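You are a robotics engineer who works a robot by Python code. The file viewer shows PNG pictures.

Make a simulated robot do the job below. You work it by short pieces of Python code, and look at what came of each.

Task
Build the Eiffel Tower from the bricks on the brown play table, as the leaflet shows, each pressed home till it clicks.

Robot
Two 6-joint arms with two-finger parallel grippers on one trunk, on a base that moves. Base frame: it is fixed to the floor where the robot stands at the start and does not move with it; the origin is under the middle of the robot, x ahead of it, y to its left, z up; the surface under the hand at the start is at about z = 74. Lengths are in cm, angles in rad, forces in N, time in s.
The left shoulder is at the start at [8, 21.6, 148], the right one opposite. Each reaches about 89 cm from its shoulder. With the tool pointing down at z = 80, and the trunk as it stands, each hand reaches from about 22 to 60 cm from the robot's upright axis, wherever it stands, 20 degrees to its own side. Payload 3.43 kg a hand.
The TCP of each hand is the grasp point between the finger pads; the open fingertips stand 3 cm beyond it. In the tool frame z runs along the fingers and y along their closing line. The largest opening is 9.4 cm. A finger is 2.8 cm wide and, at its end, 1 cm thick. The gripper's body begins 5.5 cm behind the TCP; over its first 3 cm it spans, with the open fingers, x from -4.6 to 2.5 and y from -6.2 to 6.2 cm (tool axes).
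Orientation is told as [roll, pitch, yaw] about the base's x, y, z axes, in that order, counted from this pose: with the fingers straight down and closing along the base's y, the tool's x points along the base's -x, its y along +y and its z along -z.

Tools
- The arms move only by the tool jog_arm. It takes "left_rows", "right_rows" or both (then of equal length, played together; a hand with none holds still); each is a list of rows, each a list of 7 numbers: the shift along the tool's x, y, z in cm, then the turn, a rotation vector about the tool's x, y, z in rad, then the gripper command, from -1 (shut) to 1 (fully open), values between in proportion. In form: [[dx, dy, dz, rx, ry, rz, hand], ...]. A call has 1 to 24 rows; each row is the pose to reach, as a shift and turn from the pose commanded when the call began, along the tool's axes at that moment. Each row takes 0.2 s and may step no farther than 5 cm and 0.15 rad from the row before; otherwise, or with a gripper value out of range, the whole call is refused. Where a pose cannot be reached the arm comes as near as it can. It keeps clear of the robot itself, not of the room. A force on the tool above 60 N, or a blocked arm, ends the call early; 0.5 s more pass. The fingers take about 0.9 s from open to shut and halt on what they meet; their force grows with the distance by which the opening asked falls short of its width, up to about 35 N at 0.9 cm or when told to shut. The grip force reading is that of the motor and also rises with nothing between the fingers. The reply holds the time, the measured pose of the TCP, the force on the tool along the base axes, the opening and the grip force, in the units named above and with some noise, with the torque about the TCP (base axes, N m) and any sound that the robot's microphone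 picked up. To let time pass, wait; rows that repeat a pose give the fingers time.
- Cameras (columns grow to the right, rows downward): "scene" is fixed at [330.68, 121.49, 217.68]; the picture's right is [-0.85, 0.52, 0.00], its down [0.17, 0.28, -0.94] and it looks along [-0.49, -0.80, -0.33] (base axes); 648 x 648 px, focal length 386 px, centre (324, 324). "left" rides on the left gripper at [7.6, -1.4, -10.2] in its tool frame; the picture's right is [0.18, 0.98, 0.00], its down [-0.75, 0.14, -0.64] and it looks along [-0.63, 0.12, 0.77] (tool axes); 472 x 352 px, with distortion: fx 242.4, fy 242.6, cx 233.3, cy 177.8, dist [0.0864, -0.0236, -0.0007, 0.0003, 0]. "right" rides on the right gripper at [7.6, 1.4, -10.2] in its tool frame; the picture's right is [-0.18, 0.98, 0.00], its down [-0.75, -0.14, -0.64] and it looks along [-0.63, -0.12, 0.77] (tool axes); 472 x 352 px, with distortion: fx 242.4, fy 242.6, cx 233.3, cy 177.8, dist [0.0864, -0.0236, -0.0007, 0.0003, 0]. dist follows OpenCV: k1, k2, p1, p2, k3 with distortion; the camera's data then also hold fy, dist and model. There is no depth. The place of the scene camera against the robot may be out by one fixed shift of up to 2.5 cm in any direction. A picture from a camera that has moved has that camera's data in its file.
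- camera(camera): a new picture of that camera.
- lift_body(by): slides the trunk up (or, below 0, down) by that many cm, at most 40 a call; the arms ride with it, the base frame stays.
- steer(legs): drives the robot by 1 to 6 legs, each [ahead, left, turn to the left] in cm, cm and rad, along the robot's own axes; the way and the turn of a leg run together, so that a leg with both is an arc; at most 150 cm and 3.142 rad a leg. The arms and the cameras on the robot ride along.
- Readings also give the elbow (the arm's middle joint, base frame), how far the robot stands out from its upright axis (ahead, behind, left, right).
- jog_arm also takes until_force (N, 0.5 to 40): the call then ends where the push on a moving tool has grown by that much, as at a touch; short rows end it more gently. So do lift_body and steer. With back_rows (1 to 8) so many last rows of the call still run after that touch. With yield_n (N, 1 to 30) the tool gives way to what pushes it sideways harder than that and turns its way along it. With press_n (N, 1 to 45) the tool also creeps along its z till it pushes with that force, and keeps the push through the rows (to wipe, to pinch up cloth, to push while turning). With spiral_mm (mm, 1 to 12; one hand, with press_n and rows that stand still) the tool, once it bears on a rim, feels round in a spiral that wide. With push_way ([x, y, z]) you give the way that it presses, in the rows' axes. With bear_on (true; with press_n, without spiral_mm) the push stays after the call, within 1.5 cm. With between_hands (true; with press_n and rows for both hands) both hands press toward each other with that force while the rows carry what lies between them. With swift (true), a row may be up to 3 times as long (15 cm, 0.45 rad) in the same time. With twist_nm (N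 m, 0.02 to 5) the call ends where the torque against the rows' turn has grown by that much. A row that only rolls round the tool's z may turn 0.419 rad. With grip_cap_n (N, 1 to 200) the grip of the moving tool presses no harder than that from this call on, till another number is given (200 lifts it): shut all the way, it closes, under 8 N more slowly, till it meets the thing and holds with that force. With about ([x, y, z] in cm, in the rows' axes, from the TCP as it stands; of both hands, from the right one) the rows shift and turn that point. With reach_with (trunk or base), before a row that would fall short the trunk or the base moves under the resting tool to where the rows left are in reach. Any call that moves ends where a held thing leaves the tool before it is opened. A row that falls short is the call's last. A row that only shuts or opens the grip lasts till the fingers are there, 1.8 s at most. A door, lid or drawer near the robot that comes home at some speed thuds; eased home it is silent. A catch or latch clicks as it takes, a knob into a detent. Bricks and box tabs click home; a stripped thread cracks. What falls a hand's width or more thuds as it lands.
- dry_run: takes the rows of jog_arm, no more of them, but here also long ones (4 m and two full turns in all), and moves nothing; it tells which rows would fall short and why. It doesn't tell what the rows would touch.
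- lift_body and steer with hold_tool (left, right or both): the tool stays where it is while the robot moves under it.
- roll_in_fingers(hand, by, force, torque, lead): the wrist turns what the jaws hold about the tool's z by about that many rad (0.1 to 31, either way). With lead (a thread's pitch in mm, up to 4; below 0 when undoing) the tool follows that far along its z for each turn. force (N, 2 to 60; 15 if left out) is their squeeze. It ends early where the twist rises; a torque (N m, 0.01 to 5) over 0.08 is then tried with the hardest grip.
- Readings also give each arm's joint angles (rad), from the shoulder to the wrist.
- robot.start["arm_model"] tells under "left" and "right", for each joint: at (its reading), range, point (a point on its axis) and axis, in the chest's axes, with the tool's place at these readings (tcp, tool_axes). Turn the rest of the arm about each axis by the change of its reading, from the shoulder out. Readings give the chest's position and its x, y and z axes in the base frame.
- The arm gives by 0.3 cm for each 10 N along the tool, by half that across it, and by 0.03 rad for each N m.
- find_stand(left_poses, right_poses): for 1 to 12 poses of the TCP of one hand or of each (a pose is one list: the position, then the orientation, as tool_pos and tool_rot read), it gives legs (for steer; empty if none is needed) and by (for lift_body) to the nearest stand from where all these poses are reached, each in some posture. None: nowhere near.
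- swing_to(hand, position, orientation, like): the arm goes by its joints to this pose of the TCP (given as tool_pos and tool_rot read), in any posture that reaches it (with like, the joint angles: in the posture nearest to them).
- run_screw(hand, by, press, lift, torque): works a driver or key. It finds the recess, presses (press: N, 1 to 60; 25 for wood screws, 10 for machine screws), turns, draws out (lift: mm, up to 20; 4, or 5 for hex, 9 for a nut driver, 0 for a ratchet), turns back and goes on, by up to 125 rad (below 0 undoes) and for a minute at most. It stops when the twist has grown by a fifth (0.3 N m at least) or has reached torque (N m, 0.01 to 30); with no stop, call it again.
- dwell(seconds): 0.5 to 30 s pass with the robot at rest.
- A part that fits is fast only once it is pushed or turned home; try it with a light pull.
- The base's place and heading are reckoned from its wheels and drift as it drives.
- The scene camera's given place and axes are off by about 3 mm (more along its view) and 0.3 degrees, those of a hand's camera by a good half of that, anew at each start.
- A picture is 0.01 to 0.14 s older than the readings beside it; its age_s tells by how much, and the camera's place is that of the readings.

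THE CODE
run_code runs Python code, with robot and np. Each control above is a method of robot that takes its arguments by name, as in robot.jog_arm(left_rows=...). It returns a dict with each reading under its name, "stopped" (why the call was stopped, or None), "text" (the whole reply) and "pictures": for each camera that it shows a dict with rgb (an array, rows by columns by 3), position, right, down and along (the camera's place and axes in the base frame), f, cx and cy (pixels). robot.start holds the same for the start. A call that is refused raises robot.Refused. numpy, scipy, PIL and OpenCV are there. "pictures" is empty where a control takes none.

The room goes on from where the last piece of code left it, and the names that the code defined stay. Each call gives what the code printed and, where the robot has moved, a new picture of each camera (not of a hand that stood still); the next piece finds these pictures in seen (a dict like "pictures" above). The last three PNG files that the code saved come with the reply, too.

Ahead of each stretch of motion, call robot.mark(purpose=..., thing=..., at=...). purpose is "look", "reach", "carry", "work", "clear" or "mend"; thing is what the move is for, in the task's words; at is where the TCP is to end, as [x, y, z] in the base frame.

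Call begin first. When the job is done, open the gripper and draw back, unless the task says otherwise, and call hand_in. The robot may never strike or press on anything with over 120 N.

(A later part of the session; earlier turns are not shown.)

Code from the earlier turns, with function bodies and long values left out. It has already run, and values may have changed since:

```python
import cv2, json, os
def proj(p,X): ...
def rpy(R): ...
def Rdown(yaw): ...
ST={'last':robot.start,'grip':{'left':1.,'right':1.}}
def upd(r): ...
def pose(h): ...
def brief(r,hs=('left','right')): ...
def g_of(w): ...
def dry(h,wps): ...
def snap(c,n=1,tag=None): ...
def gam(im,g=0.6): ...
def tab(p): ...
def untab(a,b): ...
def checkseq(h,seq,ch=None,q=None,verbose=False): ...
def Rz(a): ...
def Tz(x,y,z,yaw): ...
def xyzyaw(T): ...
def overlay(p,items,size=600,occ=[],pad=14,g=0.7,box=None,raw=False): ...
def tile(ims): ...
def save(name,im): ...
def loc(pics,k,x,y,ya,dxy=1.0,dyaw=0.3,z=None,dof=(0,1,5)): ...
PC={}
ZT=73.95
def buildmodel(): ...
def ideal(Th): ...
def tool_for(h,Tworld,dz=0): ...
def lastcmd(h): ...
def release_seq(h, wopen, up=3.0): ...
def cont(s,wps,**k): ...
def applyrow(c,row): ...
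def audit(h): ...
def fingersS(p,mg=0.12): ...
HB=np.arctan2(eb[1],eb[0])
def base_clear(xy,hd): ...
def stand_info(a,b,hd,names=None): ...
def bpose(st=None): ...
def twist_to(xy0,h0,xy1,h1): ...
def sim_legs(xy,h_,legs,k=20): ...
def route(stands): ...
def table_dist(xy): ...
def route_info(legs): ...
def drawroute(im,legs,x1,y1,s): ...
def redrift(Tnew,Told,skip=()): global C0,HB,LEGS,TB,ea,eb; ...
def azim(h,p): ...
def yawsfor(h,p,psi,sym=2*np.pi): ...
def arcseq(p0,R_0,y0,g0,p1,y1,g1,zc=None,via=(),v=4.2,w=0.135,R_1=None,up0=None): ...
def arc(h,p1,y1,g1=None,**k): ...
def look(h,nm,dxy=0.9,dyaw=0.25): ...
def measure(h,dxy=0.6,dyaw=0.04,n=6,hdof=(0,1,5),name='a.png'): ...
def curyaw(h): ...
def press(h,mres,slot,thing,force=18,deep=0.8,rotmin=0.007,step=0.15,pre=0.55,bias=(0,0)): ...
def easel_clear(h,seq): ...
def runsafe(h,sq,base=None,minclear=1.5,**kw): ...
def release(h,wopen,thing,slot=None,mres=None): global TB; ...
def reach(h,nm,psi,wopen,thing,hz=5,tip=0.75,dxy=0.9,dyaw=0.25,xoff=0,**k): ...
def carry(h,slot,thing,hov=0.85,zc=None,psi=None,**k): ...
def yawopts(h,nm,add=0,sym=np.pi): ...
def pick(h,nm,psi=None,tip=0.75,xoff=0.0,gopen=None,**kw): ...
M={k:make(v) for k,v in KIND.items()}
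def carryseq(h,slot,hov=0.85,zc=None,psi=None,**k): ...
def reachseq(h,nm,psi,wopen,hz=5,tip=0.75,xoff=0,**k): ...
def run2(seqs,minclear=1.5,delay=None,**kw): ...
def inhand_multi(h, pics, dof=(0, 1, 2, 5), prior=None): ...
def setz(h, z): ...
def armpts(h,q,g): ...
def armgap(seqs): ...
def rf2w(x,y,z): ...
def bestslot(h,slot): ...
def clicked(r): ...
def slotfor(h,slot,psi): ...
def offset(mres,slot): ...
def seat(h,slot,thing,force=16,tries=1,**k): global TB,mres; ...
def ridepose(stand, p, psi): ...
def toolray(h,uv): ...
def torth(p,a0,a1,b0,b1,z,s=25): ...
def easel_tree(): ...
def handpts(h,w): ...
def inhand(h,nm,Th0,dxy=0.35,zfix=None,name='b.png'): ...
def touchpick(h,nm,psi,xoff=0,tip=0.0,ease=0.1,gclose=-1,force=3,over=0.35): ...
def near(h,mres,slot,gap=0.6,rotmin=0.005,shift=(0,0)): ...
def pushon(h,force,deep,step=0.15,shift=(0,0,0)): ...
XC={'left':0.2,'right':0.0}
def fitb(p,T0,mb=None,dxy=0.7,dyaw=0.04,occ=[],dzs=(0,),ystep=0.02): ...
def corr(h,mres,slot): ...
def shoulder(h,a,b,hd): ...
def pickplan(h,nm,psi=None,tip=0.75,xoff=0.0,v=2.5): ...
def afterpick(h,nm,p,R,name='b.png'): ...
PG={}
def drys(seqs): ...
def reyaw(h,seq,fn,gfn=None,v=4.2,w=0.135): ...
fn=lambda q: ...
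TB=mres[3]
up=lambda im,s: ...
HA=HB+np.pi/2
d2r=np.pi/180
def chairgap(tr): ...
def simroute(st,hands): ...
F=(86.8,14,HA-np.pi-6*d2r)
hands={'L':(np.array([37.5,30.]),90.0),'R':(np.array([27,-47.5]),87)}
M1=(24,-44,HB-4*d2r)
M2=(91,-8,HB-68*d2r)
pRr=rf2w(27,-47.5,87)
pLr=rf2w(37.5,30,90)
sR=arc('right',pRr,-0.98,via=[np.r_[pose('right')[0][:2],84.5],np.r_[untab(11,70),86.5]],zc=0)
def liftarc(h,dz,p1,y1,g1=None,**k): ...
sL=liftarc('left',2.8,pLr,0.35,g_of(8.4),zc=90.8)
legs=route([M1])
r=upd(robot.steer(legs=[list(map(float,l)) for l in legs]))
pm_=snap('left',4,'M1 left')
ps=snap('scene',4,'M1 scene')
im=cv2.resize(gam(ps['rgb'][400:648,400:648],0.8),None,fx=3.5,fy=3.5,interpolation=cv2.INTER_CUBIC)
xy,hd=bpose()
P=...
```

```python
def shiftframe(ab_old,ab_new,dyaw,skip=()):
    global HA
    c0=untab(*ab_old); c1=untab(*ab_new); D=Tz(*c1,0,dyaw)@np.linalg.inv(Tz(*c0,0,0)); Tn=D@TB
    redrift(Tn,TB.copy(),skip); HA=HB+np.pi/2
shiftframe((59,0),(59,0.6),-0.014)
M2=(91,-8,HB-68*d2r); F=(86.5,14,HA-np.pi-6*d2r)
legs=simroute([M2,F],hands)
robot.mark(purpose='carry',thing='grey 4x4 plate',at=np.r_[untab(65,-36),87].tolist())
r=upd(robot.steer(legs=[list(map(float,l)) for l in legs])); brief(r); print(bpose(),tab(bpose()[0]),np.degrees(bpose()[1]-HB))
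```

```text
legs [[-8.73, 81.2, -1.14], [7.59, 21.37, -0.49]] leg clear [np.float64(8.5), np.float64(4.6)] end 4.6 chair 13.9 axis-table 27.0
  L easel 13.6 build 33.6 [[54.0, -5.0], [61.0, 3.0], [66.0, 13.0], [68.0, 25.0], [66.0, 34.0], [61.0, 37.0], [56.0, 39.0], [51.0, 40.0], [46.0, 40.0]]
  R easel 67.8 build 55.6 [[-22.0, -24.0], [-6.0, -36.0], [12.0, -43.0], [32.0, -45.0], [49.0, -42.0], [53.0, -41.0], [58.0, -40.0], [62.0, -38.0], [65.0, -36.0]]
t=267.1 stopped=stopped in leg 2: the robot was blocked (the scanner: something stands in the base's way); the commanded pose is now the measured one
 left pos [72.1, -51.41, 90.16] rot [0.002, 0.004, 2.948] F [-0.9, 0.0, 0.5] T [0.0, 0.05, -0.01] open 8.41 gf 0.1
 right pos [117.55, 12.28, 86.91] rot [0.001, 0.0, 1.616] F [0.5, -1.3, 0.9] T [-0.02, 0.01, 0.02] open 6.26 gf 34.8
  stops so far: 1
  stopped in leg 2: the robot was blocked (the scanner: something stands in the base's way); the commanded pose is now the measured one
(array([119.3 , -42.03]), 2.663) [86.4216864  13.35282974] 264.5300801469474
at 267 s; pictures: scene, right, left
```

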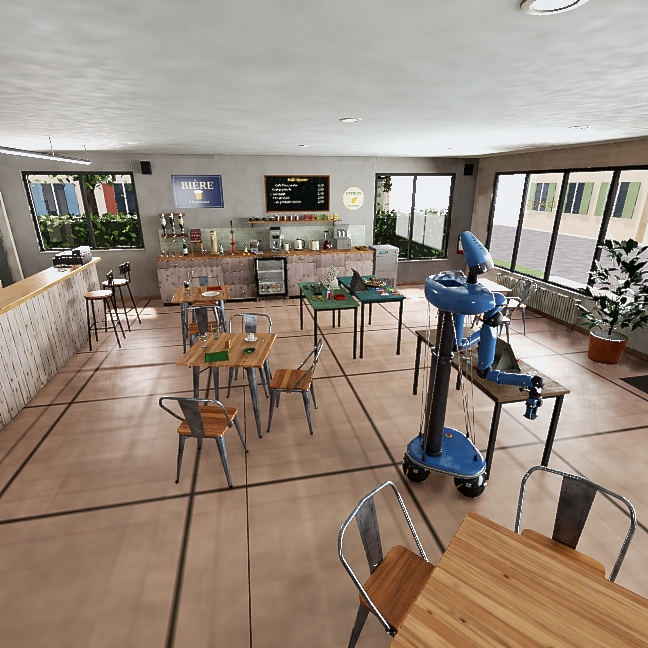

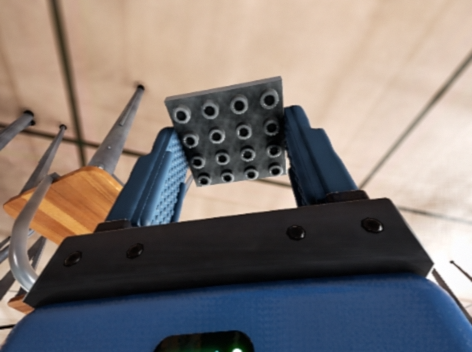

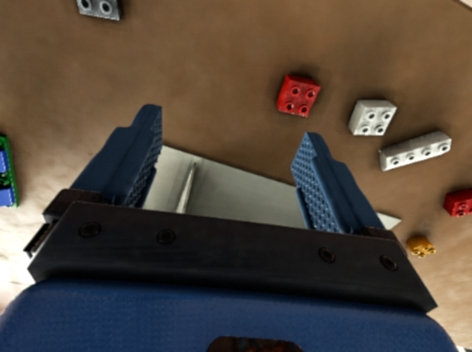

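```python
pF=snap('left',6,'F left'); print(ST['last']['text'])
save('a.png',torth(pF,14,62,10,86,ZT+1.9,s=16))
ims=[]; NEW={}
for nm in ('R1','WS2','R2','P22'):
    k,T=PC[nm]; x,y,z,ya=xyzyaw(T)
    try:
        T2,info=loc(pF,k,x,y,ya,2.0,0.15); NEW[nm]=T2; print(nm,tab(T[:2,3]).round(2),tab(T2[:2,3]).round(2),round(xyzyaw(T2)[3]-ya,3),info); ims.append(overlay(pF,[(M[k],T2)],200,raw=True))
    except Exception as e: print(nm,'fail')
save('b.png',tile(ims))
```

```text
clock: 267.1
left_tool_pos: [72.1, -51.41, 90.16]
left_tool_rot: [0.002, 0.004, 2.948]
left_force: [-0.9, 0.0, 0.5]
left_torque: [0.0, 0.05, -0.01]
left_opening: 8.41
left_gripper_force: 0.1
left_joint angles: [0.281, -0.106, 0.0, 2.047, -0.002, -1.944, 0.005]
left_elbow: [102.47, -57.63, 102.34]
right_tool_pos: [117.55, 12.28, 86.91]
right_tool_rot: [0.001, 0.0, 1.616]
right_force: [0.5, -1.3, 0.9]
right_torque: [-0.02, 0.01, 0.02]
right_opening: 6.26
right_gripper_force: 34.8
right_joint angles: [0.955, -0.098, 0.0, 1.936, 0.0, -1.838, 0.093]
right_elbow: [121.95, -19.05, 102.3]
trunk travel left (down, up): [-72.2, 11.8]
robot x, y, heading: [119.3, -42.03, 2.663]
stands out: [42.4, 38.0, 36.0, 52.8]
chest position: [119.16, -42.0, 139.06]
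chest axes: [[-0.8876, 0.4607, -0.0001], [-0.4607, -0.8876, 0.0001], [-0.0001, 0.0001, 1.0]]
stops so far: 1
stopped in leg 2: the robot was blocked (the scanner: something stands in the base's way); the commanded pose is now the measured one
R1 [48.29 46.38] [46.52 46.76] 0.006 {'rms': 0.34, 'n': 187, 'w': 80.0, 'sd': array([0.017, 0.016, 0.012])}
WS2 [47.04 63.6 ] [45.03 63.75] -0.014 {'rms': 0.41, 'n': 260, 'w': 103.0, 'sd': array([0.018, 0.021, 0.008])}
R2 [43.33 76.04] [41.16 76.47] 0.047 {'rms': 0.39, 'n': 106, 'w': 42.0, 'sd': array([0.044, 0.037, 0.025])}
P22 fail
at 267 s; pictures: a.png, b.png
```

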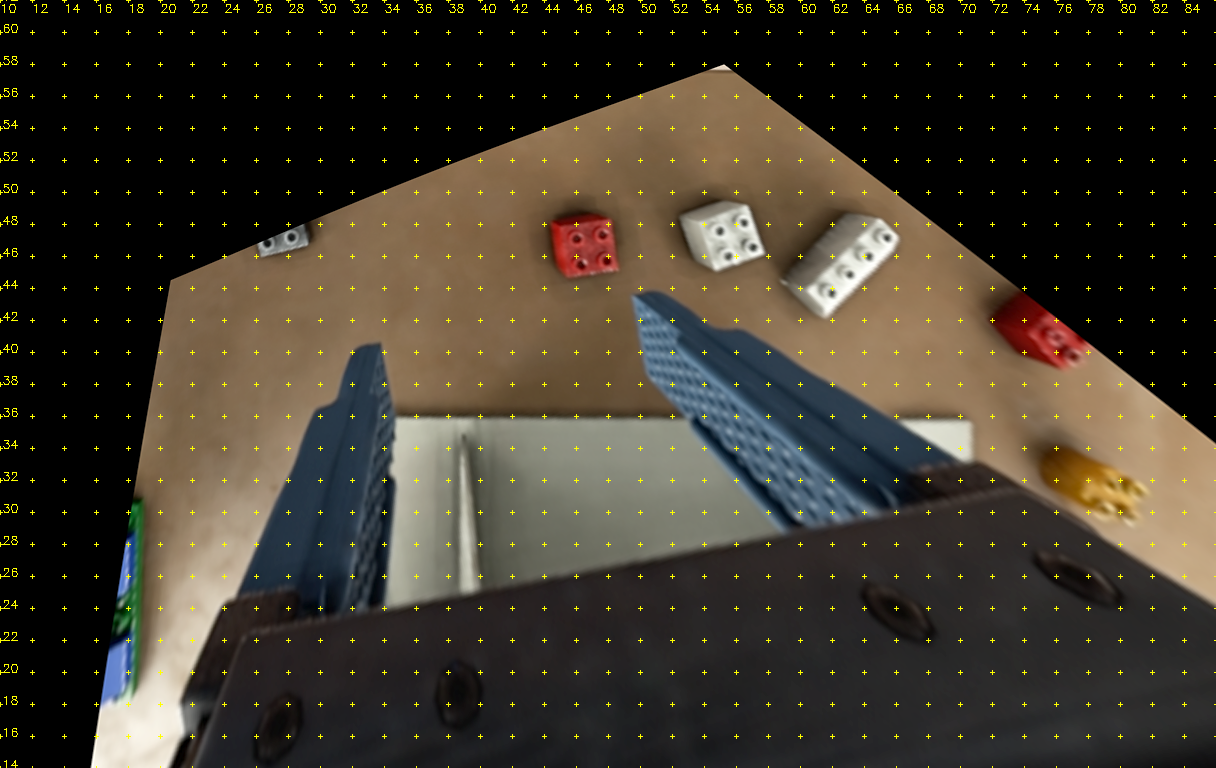

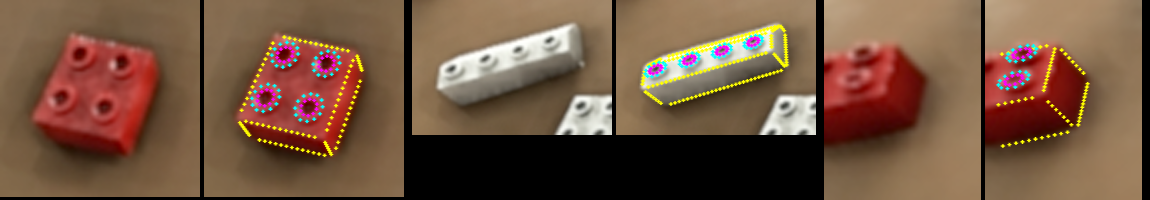

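```python
old=tab(PC['R1'][1][:2,3]); new=tab(NEW['R1'][:2,3])
shiftframe(old,new,-0.011)
for k,T in NEW.items(): print(k,(xyzyaw(T)-xyzyaw(PC[k][1])).round(2)); PC[k]=(PC[k][0],T)
print(tab(bpose()[0]),curyaw('left'),curyaw('right'),yawopts('left','WS2',sym=2*np.pi))
shL=rf2w(8,21.6,0)[:2]; shR=rf2w(8,-21.6,0)[:2]; print(tab(shL),tab(shR),np.linalg.norm(TB[:2,3]-shL),np.linalg.norm(TB[:2,3]-shR))
psi=yawopts('left','WS2',sym=2*np.pi)[0]
sq=reachseq('left','WS2',psi,8.4,xoff=XC['left'],via=[np.r_[untab(47.5,55),88]],zc=0); print(drys({'left':sq}),easel_clear('left',sq))
pk=reach('left','WS2',psi,8.4,'white slope',xoff=XC['left'],via=[np.r_[untab(47.5,55),88]],zc=0)
```

```text
R1 [0.   0.   0.   0.02]
WS2 [ 0.04  0.22  0.   -0.  ]
R2 [-0.11 -0.07  0.    0.06]
[87.82441838 12.53352877] 2.948 1.616 [np.float64(3.528321766482678)]
[78.03059849 33.38157645] [81.67528323 -9.66440215] 58.0797145079458 60.963694403178785
left yaw 2.95 3.53
every row is in reach (8.0, 7, 0)
rows 8 ik 0.0 [1.01 1.05 0.54 2.86 0.07 2.96] easel (8.0, 7, 0)
t=269.1 stopped=None
 left pos [62.11, -73.34, 82.26] rot [-0.004, -0.001, -2.752] F [-0.5, 0.5, -0.3] T [0.02, 0.06, 0.0] open 8.41 gf 0.0
  left joints allow a turn about the tool's z of: [2.967, -2.967]
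  stops so far: 1
WS2 [ 62.043 -73.414  73.95   -2.739] {'rms': 0.32, 'n': 245, 'w': 117.0, 'sd': array([0.009, 0.013, 0.004])} moved [-0.03 -0.11  0.    0.02]
at 269 s; pictures: scene, left, a.png
```

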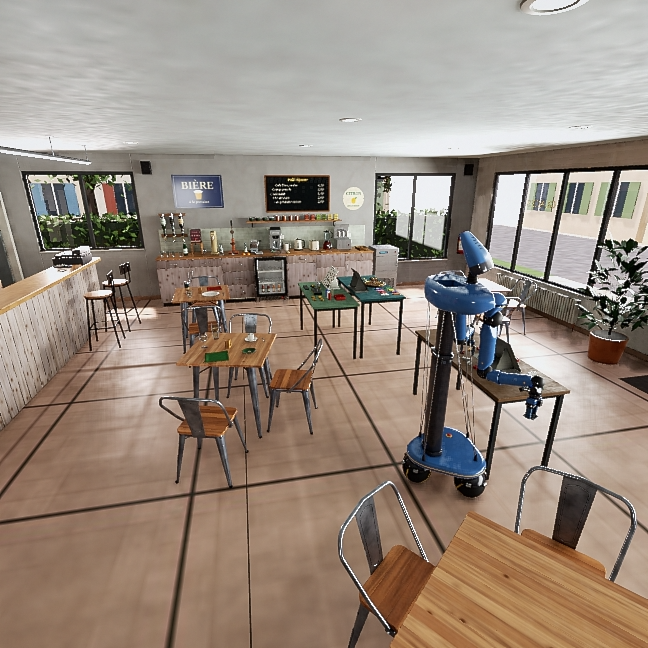

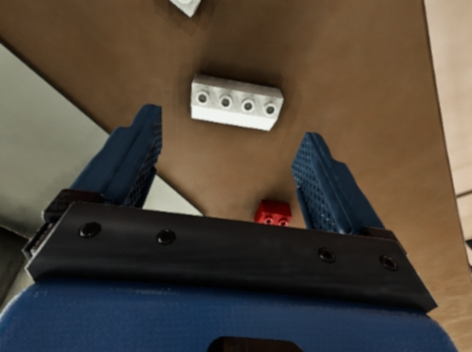

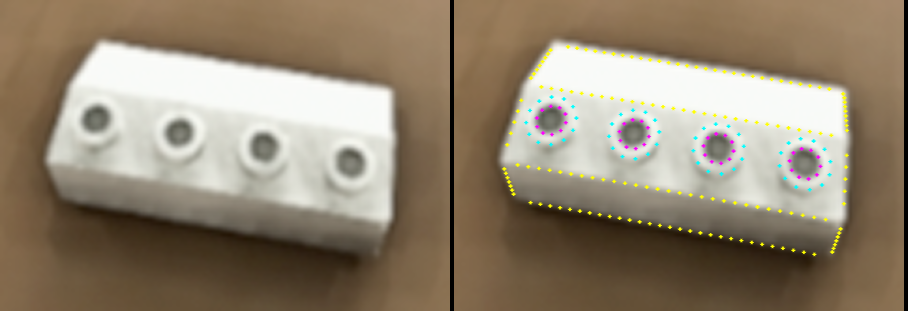

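```python
PG['left']=pick('left','WS2',xoff=-0.05)
sWS2=Tz(1.6,0,8.96,0)
hp,hR=tool_for('left',TB@Tz(0.15,0,0,0)@sWS2,2.9); y1=yawsfor('left',hp,rpy(hR)[2])[0]; print(hp,tab(hp),y1,curyaw('left'))
via=[np.r_[pose('left')[0][:2],84],np.r_[untab(46.5,48),86.5],np.r_[untab(45,33),88],np.r_[untab(33,18),91.3],np.r_[hp[:2],91.3]]
sq=arc('left',hp,y1,via=via,zc=0); print(drys({'left':sq}),easel_clear('left',sq),checkseq('left',sq)[:2])
print([(round(float(np.linalg.norm(p[:2]-shL))),tab(p).round(0).tolist(),round(float(p[2]),1)) for p,R,g in sq])
```

```text
t=271.6 stopped=None
 left pos [61.96, -73.33, 78.25] rot [-0.002, 0.001, -2.743] F [0.2, -0.5, -0.1] T [-0.01, 0.0, 0.01] open 6.23 gf 35.0
  left_mean force: [-0.08, -0.05, 0.26]
  right_mean force: [-0.04, -0.19, -0.03]
  left joints allow a turn about the tool's z of: [2.967, -2.967]
  stops so far: 1
in hand [0.031 0.013 4.081] turn [-0.003 -0.003 -0.001] {'rms': 0.28, 'n': 218, 'w': 111.0, 'sd': array([0.008, 0.011, 0.004])} 
 z free [0.019 0.016 4.106] {'rms': 0.28, 'n': 218, 'w': 112.0, 'sd': array([0.021, 0.017, 0.047, 0.004])}
[ 61.97699205 -14.76315212  89.89054533] [24.42571859  9.36918064] 1.1553239136332858 3.5401853071795863
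every row is in reach (2.9, 11, 18) (np.float64(0.0008835361007893177), array([1.01, 1.09, 0.64, 2.86, 0.11, 1.83]))
[(43, [47.0, 63.0], 80.3), (42, [47.0, 62.0], 83.6), (40, [47.0, 58.0], 84.8), (38, [47.0, 55.0], 85.4), (36, [47.0, 51.0], 85.9), (35, [46.0, 48.0], 86.4), (34, [46.0, 44.0], 86.8), (33, [46.0, 41.0], 87.2), (33, [45.0, 38.0], 87.6), (34, [44.0, 34.0], 88.0), (35, [43.0, 31.0], 88.5), (37, [41.0, 28.0], 89.1), (40, [39.0, 25.0], 89.7), (43, [37.0, 23.0], 90.2), (45, [35.0, 20.0], 90.7), (48, [32.0, 18.0], 91.1), (51, [30.0, 15.0], 91.3), (55, [28.0, 13.0], 91.3), (58, [25.0, 10.0], 91.1), (59, [24.0, 9.0], 89.9)]
at 272 s; pictures: scene, left, b.png
```

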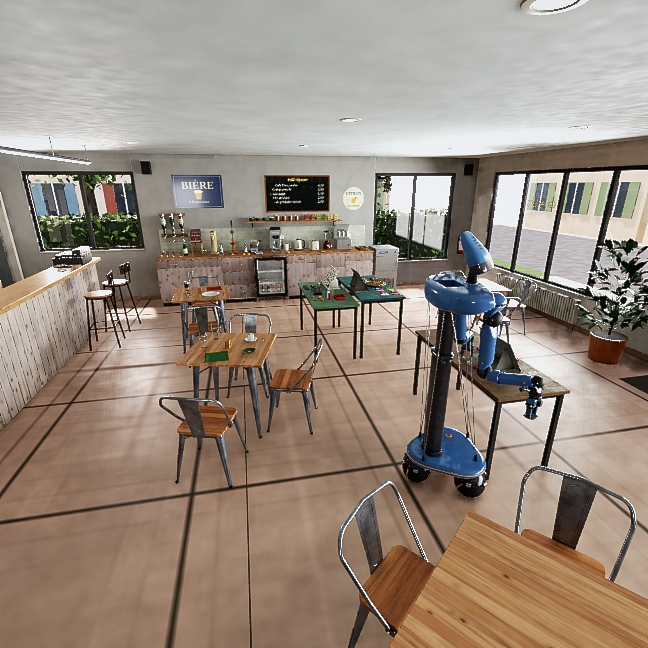

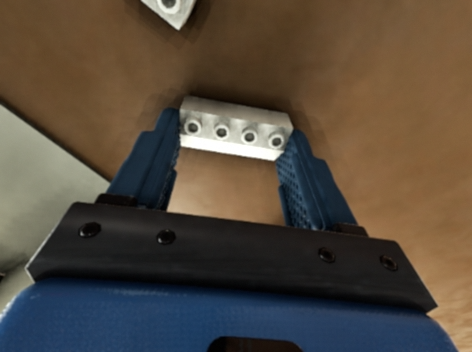

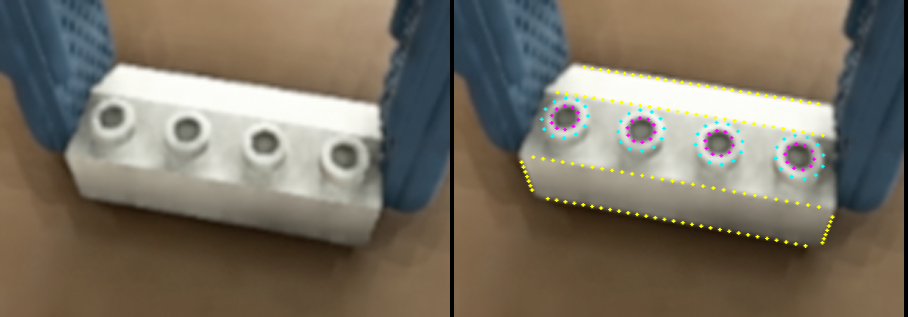

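```python
via=[np.r_[pose('left')[0][:2],84],np.r_[untab(47.5,48),86.5],np.r_[untab(47,29),88],np.r_[untab(35,15.5),91.3],np.r_[hp[:2],91.3]]
sq=arc('left',hp,y1,via=via,zc=0); print(drys({'left':sq}),easel_clear('left',sq))
robot.mark(purpose='carry',thing='white slope',at=(hp-[0,0,2.9]).tolist())
r=runsafe('left',sq,minclear=3.5); brief(r,['left'])
mres=measure('left',1.0,0.04); print(offset(mres,sWS2))
```

```text
every row is in reach (6.6, 11, 18)
rows 20 ik 0.0 [1.01 1.03 0.59 2.86 0.11 1.83] easel (6.6, 11, 18)
t=276.2 stopped=None
 left pos [62.06, -14.74, 89.61] rot [0.0, 0.001, 1.155] F [0.0, 0.1, -0.1] T [0.0, 0.04, -0.02] open 6.23 gf 34.6
  left joints allow a turn about the tool's z of: [1.745, -4.189]
  stops so far: 1
held [0.018 0.015 4.08 ] turn [-0.003 -0.003 -0.003] {'rms': 0.29, 'n': 218, 'w': 112.0, 'sd': array([0.012, 0.008, 0.004])}
build [ 61.488 -16.492  74.035   1.158] {'rms': 0.36, 'n': 771, 'w': 274.0, 'sd': array([0.012, 0.019, 0.025]), 'tilt': array([-0.0001, -0.0012])}
held in build [ 1.6130e+00  1.2800e-01  1.1381e+01 -2.0000e-03] tool tilt [-0.0025  0.0039]
[0.01289095 0.12837084 2.42062489]
at 276 s; pictures: scene, left, a.png
```

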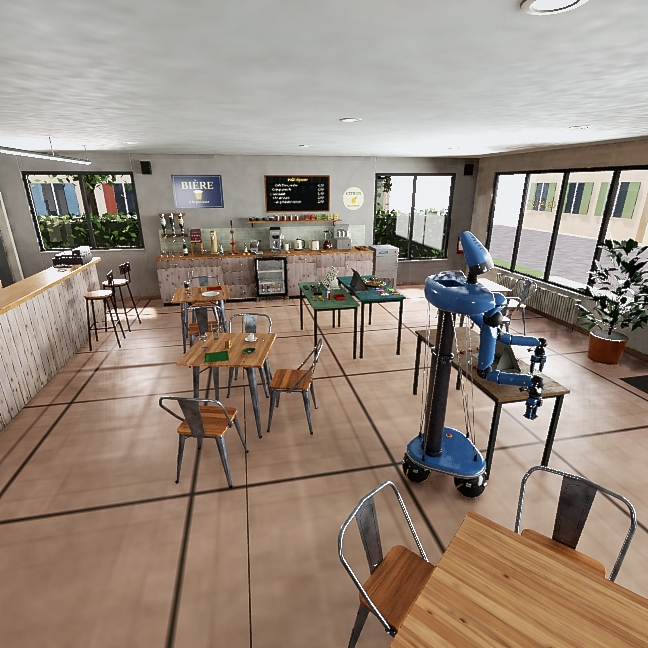

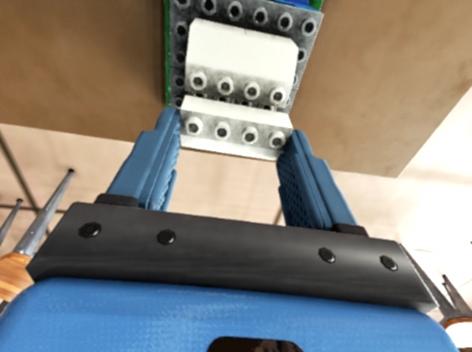

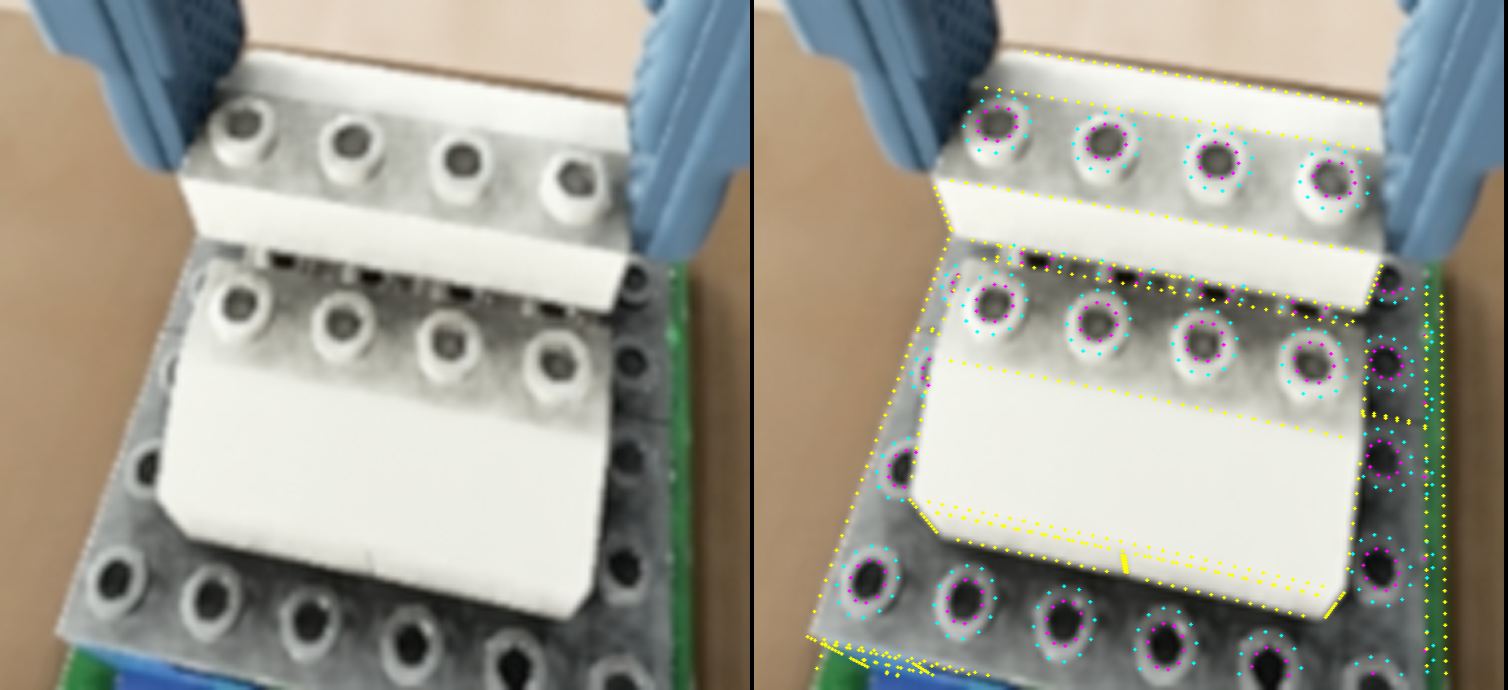

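```python
Th,_=inhand_multi('left',[PG['left'],mres[0]],(0,1,2,5))
setz('left',0.5*(Th[2,3]+4.081)+0.0); TB=mres[3]; mres=measure('left',0.3,0.02)
r=near('left',mres,sWS2,gap=0.6,shift=(0.14,0)); TB=mres[3]
mres=measure('left',0.4,0.02); print(offset(mres,sWS2))
```

```text
in hand [0.025 0.014 4.08 ] turn [-0.003 -0.003 -0.001] {'rms': 0.3, 'n': 436, 'w': 218.0, 'sd': array([0.017, 0.009, 0.033, 0.003])}
held [0.018 0.016 4.08 ] turn [-0.003 -0.003 -0.002] {'rms': 0.29, 'n': 218, 'w': 112.0, 'sd': array([0.012, 0.008, 0.004])}
build [ 61.489 -16.491  74.036   1.157] {'rms': 0.36, 'n': 770, 'w': 274.0, 'sd': array([0.012, 0.019, 0.025]), 'tilt': array([-0.0002, -0.0014])}
held in build [ 1.612e+00  1.290e-01  1.138e+01 -2.000e-03] tool tilt [-0.0025  0.0039]
near [ 0.173  0.065 -2.419] [0. 0. 0.]
t=277.7 stopped=None
 left pos [62.25, -14.78, 87.6] rot [-0.002, 0.003, 1.156] F [-0.5, 0.6, -0.1] T [-0.02, -0.03, -0.02] open 6.23 gf 34.8
  left joints allow a turn about the tool's z of: [1.745, -4.014]
  stops so far: 1
held [0.026 0.022 4.08 ] turn [-0.003 -0.003  0.002] {'rms': 0.37, 'n': 218, 'w': 76.0, 'sd': array([0.014, 0.01 , 0.005])}
build [ 61.655 -16.444  73.996   1.156] {'rms': 0.35, 'n': 691, 'w': 251.0, 'sd': array([0.012, 0.018, 0.023]), 'tilt': array([-0.0004, -0.0051])}
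held in build [ 1.788e+00  5.800e-02  9.486e+00 -3.000e-03] tool tilt [-0.0058  0.0062]
[0.1881752  0.05832473 0.52614103]
at 278 s; pictures: scene, left, a.png
```

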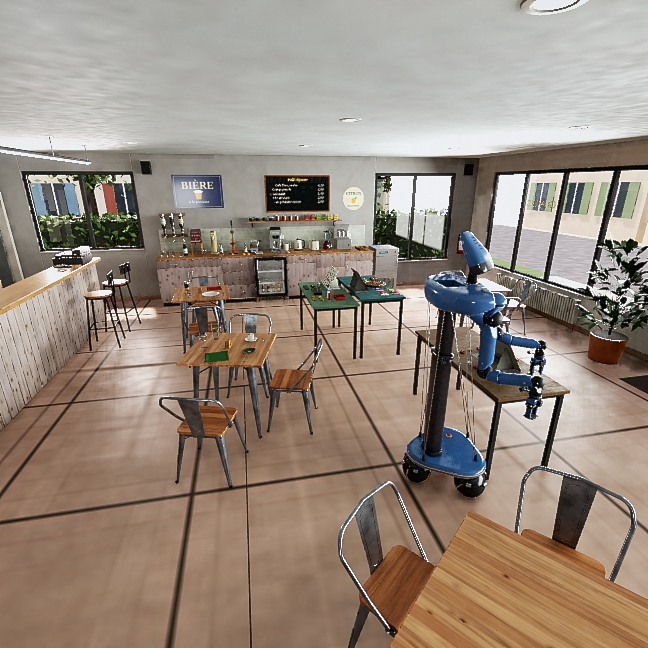

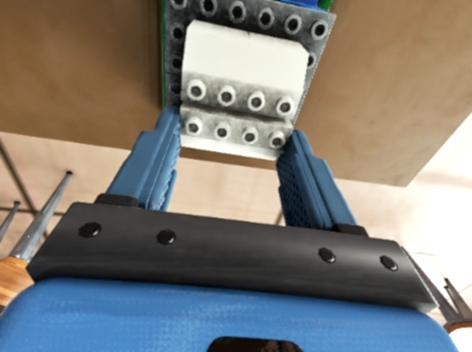

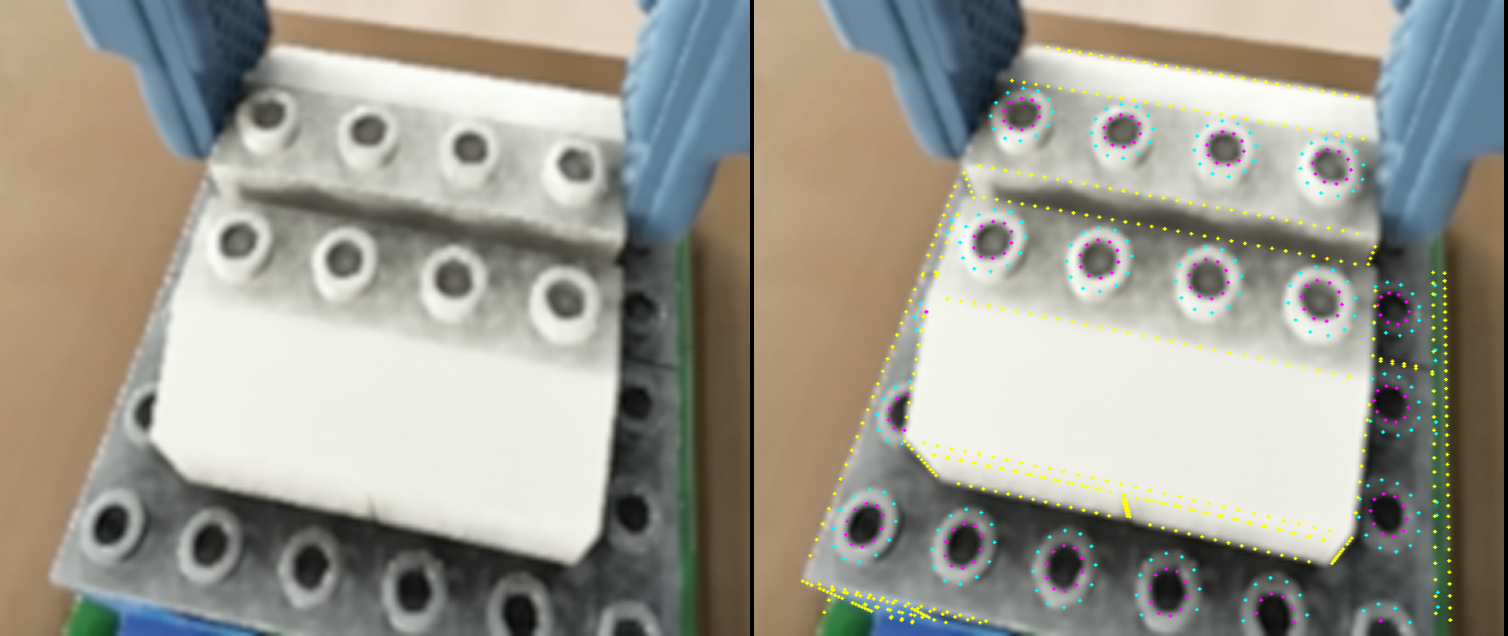

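```python
r=press('left',mres,sWS2,'white slope',force=38,deep=1.7); TB=mres[3]; mres=measure('left',0.4,0.02); print('OFFSET',offset(mres,sWS2).round(3),clicked(r))
```

```text
shift [-0.02  -0.196 -0.526] turn [0. 0. 0.]
t=281.5 stopped=None
 left pos [62.19, -14.81, 87.12] rot [0.0, 0.003, 1.156] F [4.3, -9.0, 32.4] T [-0.28, -0.3, 0.01] open 6.23 gf 34.9
  left joints allow a turn about the tool's z of: [1.745, -4.189]
  heard: click
  stops so far: 1
seat [ 62.23 -14.98  87.07]
held [0.007 0.032 4.08 ] turn [-0.003 -0.003 -0.003] {'rms': 0.33, 'n': 218, 'w': 88.0, 'sd': array([0.015, 0.009, 0.005])}
build [ 61.522 -16.231  74.011   1.155] {'rms': 0.35, 'n': 742, 'w': 273.0, 'sd': array([0.011, 0.015, 0.021]), 'tilt': array([ 0.0039, -0.0042])}
held in build [1.604e+00 2.800e-02 8.986e+00 5.000e-03] tool tilt [-0.0026  0.0054]
OFFSET [0.004 0.028 0.026] True
at 281 s; pictures: scene, right, left, a.png
```

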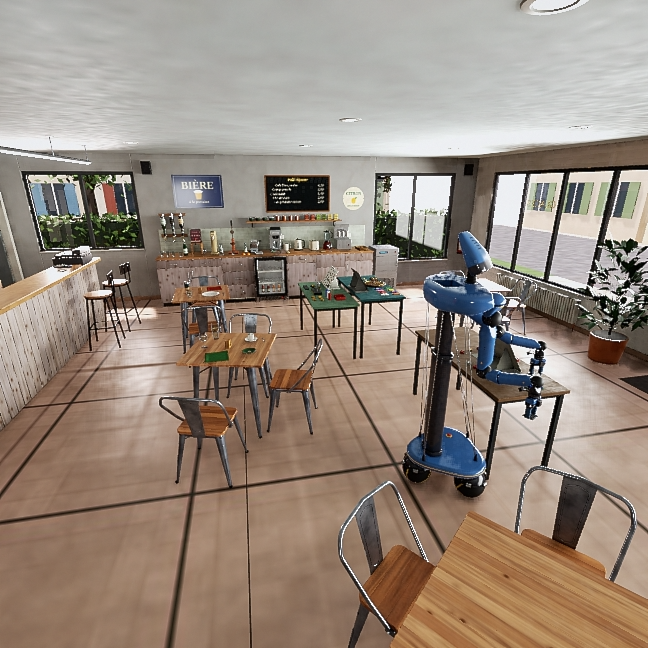

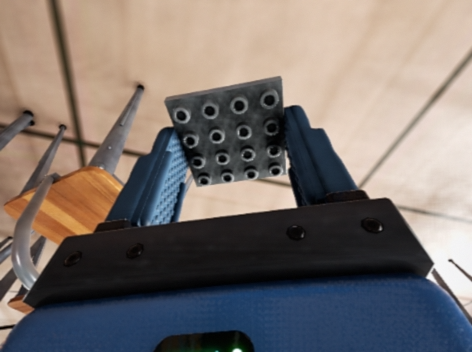

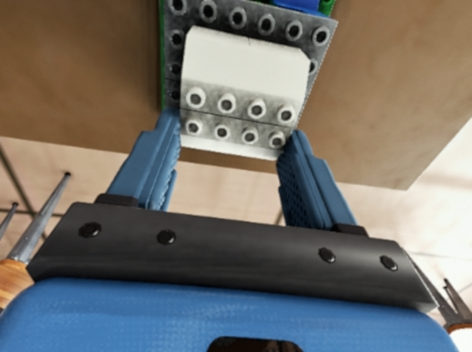

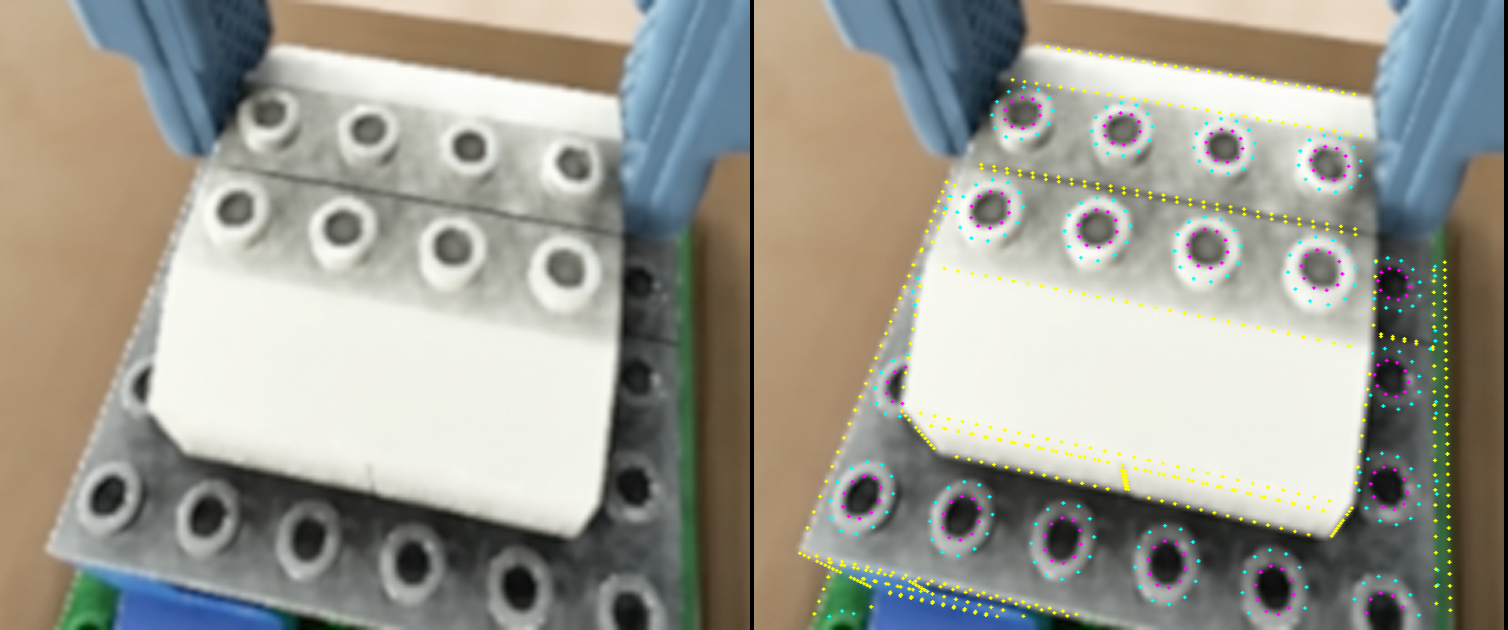

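```python
r=release('left',7.7,'white slope',sWS2,mres)
sP44=slotfor('right',Tz(0,0,10.88,0),2.73); hp,hR=tool_for('right',TB@sP44,0); print(hp,rpy(hR),curyaw('right'))
print(dry('right',[(hp+[0,0,3],hR,-1),(hp,hR,-1),(hp-[0,0,1.8],hR,-1)]))
print(yawopts('left','R1',sym=np.pi/2),yawopts('left','R2',sym=np.pi/2),yawopts('left','P22',sym=np.pi/2))
x,y,z,ya=xyzyaw(PC['R2'][1]); print(dry('left',[(np.r_[pose('left')[0][:2],91],Rdown(1.156),0),(np.r_[untab(46,29),88],Rdown(2.4),0),(np.r_[x,y,84],Rdown(3.5),0),(np.r_[x,y,77.7],Rdown(3.5),0)]))
```

```text
t=282.4 stopped=None
 left pos [62.22, -14.97, 86.73] rot [-0.002, 0.003, 1.157] F [-0.4, -0.5, 0.0] T [0.04, -0.04, 0.01] open 7.73 gf 0.0
  left joints allow a turn about the tool's z of: [1.745, -4.189]
  stops so far: 1
[ 61.56338194 -16.3489402   88.03658522] [0.         0.         2.72627601] 1.616
right hand would fall short: row 1, 2, 3 (row 1: the arm would meet the other arm; short by 10.3 cm and 0.192 rad; no clear posture reaches the last pose from here; it does with the base 14.1 cm ahead and 14.1 to the left; with reach_with the robot looks for a place from which the rows are in reach)
[np.float64(1.3324393270116195), np.float64(2.903235653806516), np.float64(4.474031980601413), np.float64(6.044828307396309)] [np.float64(1.9186397750634445), np.float64(3.4894361018583413), np.float64(5.060232428653237)] [np.float64(1.4226174649163736), np.float64(-0.14817886187852283), np.float64(2.99341379171127), np.float64(4.564210118506167)]
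every row is in reach
at 282 s; pictures: scene, left
```

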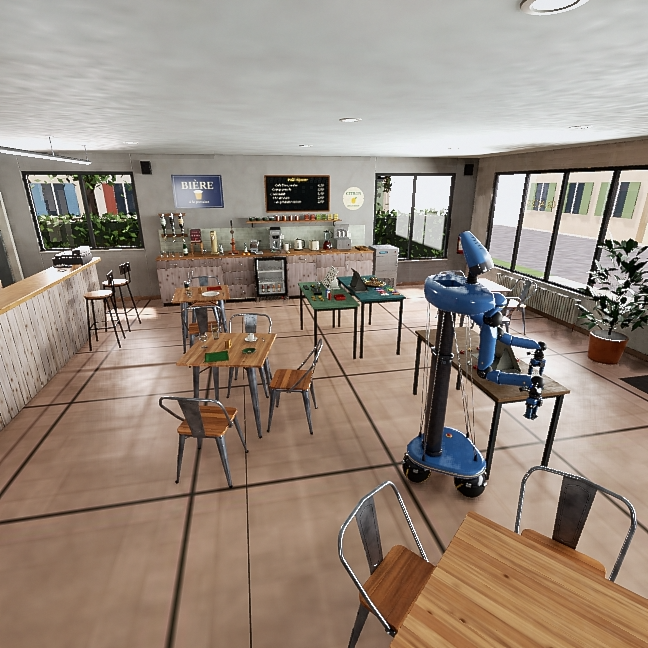

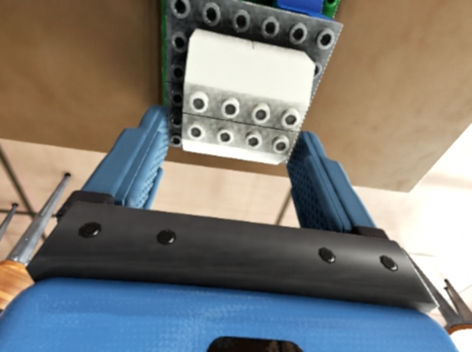

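```python
psiR1=yawopts('left','R1',sym=np.pi/2)[1]
pR1=np.r_[PC['R1'][1][:2,3],ZT+3.75+5]+Rdown(psiR1)[:,0]*XC['left']
sL=liftarc('left',2.8,pR1,psiR1,g_of(5.0),via=[np.r_[untab(34,15),90.5],np.r_[untab(47,27),88],np.r_[untab(48.5,42),86]],zc=0)
hp,hR=tool_for('right',TB@sP44,0)
sR=arc('right',hp+[0,0,1.0],2.726,via=[np.r_[untab(45,-12),90],np.r_[hp[:2],91]],zc=0)
ext=[(hp-[0,0,z_],sR[-1][1],-1) for z_ in (0,1,2,3)]
sRd=[(*pose('right'),-1)]*3+sR
print(len(sL),len(sRd),drys({'left':sL,'right':sRd+ext}),armgap({'left':sL,'right':sRd}),easel_clear('left',sL))
print(checkseq('right',sR+ext[:1]),checkseq('right',sR+ext[:3]))
```

```text
15 20 right hand would fall short: row 23, 24 (row 23: the arm is stretched; short by 0.7 cm and 0.0 rad; no clear posture reaches the last pose from here; it does with the base 14.1 cm ahead and 14.1 to the left; with reach_with the robot looks for a place from which the rows are in reach) (28.8, 19, (np.int64(130), np.int64(128))) (7.3, 3, 112)
(np.float64(0.0004032246110834548), array([0.97, 1.  , 0.44, 2.86, 0.09, 2.49]), array([-4.31587571e-01,  8.78518526e-01,  0.00000000e+00,  4.79210120e-01,
        4.54049898e-04, -1.35843718e+00,  3.68135044e-01])) (np.float64(0.3485566781222638), array([0.97, 1.  , 0.26, 2.86, 0.09, 2.49]), array([-4.31601896e-01,  9.36650116e-01,  0.00000000e+00,  2.98020443e-01,
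        4.69074230e-04, -1.23150644e+00,  3.68079775e-01]))
at 282 s; pictures: scene
```

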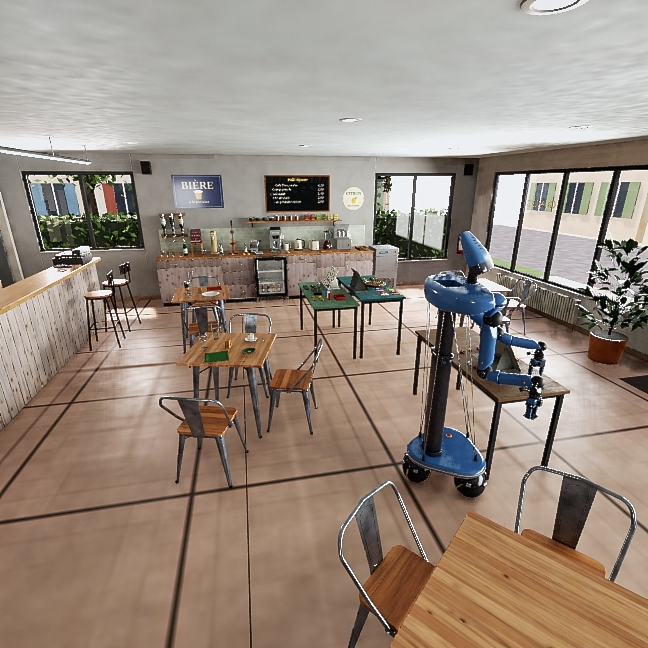

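```python
dzT=3.5
sL=liftarc('left',2.8,pR1+[0,0,dzT],psiR1,g_of(5.0),via=[np.r_[untab(34,15),90.5],np.r_[untab(47,27),88.5]],zc=0)
sR=arc('right',hp+[0,0,1.0+dzT],2.726,via=[np.r_[untab(45,-12),91.0]],zc=0)
robot.mark(purpose='carry',thing='grey 4x4 plate',at=hp.tolist())
r=run2({'left':sL,'right':sR},delay={'right':1})
r=upd(robot.lift_body(by=-dzT)); brief(r)
mres=measure('right',0.8,0.04); print(offset(mres,sP44))
k,T=PC['R1']; pk=snap('left',5,'R1 hover'); x,y,z,ya=xyzyaw(T)
T,info=loc(pk,k,x,y,ya,0.9,0.15); print(xyzyaw(T).round(3),info,(xyzyaw(T)-[x,y,z,ya]).round(2)); PC['R1']=(k,T); save('b.png',overlay(pk,[(M[k],T)],350,raw=True)); PKR1=pk
```

```text
left rows 15 ik 0.0 [1.37 1.02 0.58 2.86 0.11 1.83] easel (7.3, 3, 112)
right rows 18 ik 0.0 [0.91 1.   0.53 2.86 0.06 2.5 ] easel (15.2, 17, 112)
hands apart 41.1
t=286.5 stopped=None
 left pos [69.98, -58.09, 86.1] rot [0.0, 0.0, 2.901] F [0.5, -0.6, -0.4] T [-0.02, 0.03, 0.0] open 5.04 gf 0.0
 right pos [61.43, -16.16, 92.54] rot [-0.001, 0.003, 2.726] F [0.0, 0.2, -0.5] T [0.03, 0.02, -0.02] open 6.26 gf 35.3
  left joints allow a turn about the tool's z of: [2.618, -3.142]
  right joints allow a turn about the tool's z of: [2.618, -3.316]
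  stops so far: 1
t=287.6 stopped=None
 left pos [69.94, -58.08, 82.71] rot [0.0, 0.0, 2.901] F [0.8, -1.1, 0.4] T [-0.02, -0.01, -0.01] open 5.04 gf 0.1
 right pos [61.43, -16.29, 89.09] rot [-0.001, 0.003, 2.724] F [-0.1, -0.3, 0.6] T [0.03, -0.01, -0.04] open 6.26 gf 35.6
  stops so far: 1
held [-0.124 -0.077  3.206] turn [0.    0.001 0.005] {'rms': 0.34, 'n': 472, 'w': 156.0, 'sd': array([0.007, 0.008, 0.003])}
build [ 61.329 -16.267  73.995   1.156] {'rms': 0.31, 'n': 934, 'w': 397.0, 'sd': array([0.009, 0.011, 0.029]), 'tilt': array([-0.0004, -0.0014])}
held in build [ 0.194  0.044 11.928  3.133] tool tilt [-0.0042  0.0035]
[0.19415815 0.0443642  1.04809476]
[ 69.788 -58.104  73.95   -0.246] {'rms': 0.34, 'n': 187, 'w': 83.0, 'sd': array([0.012, 0.011, 0.01 ])} [-0.01 -0.01  0.   -0.01]
at 288 s; pictures: scene, right, left, a.png, b.png
```

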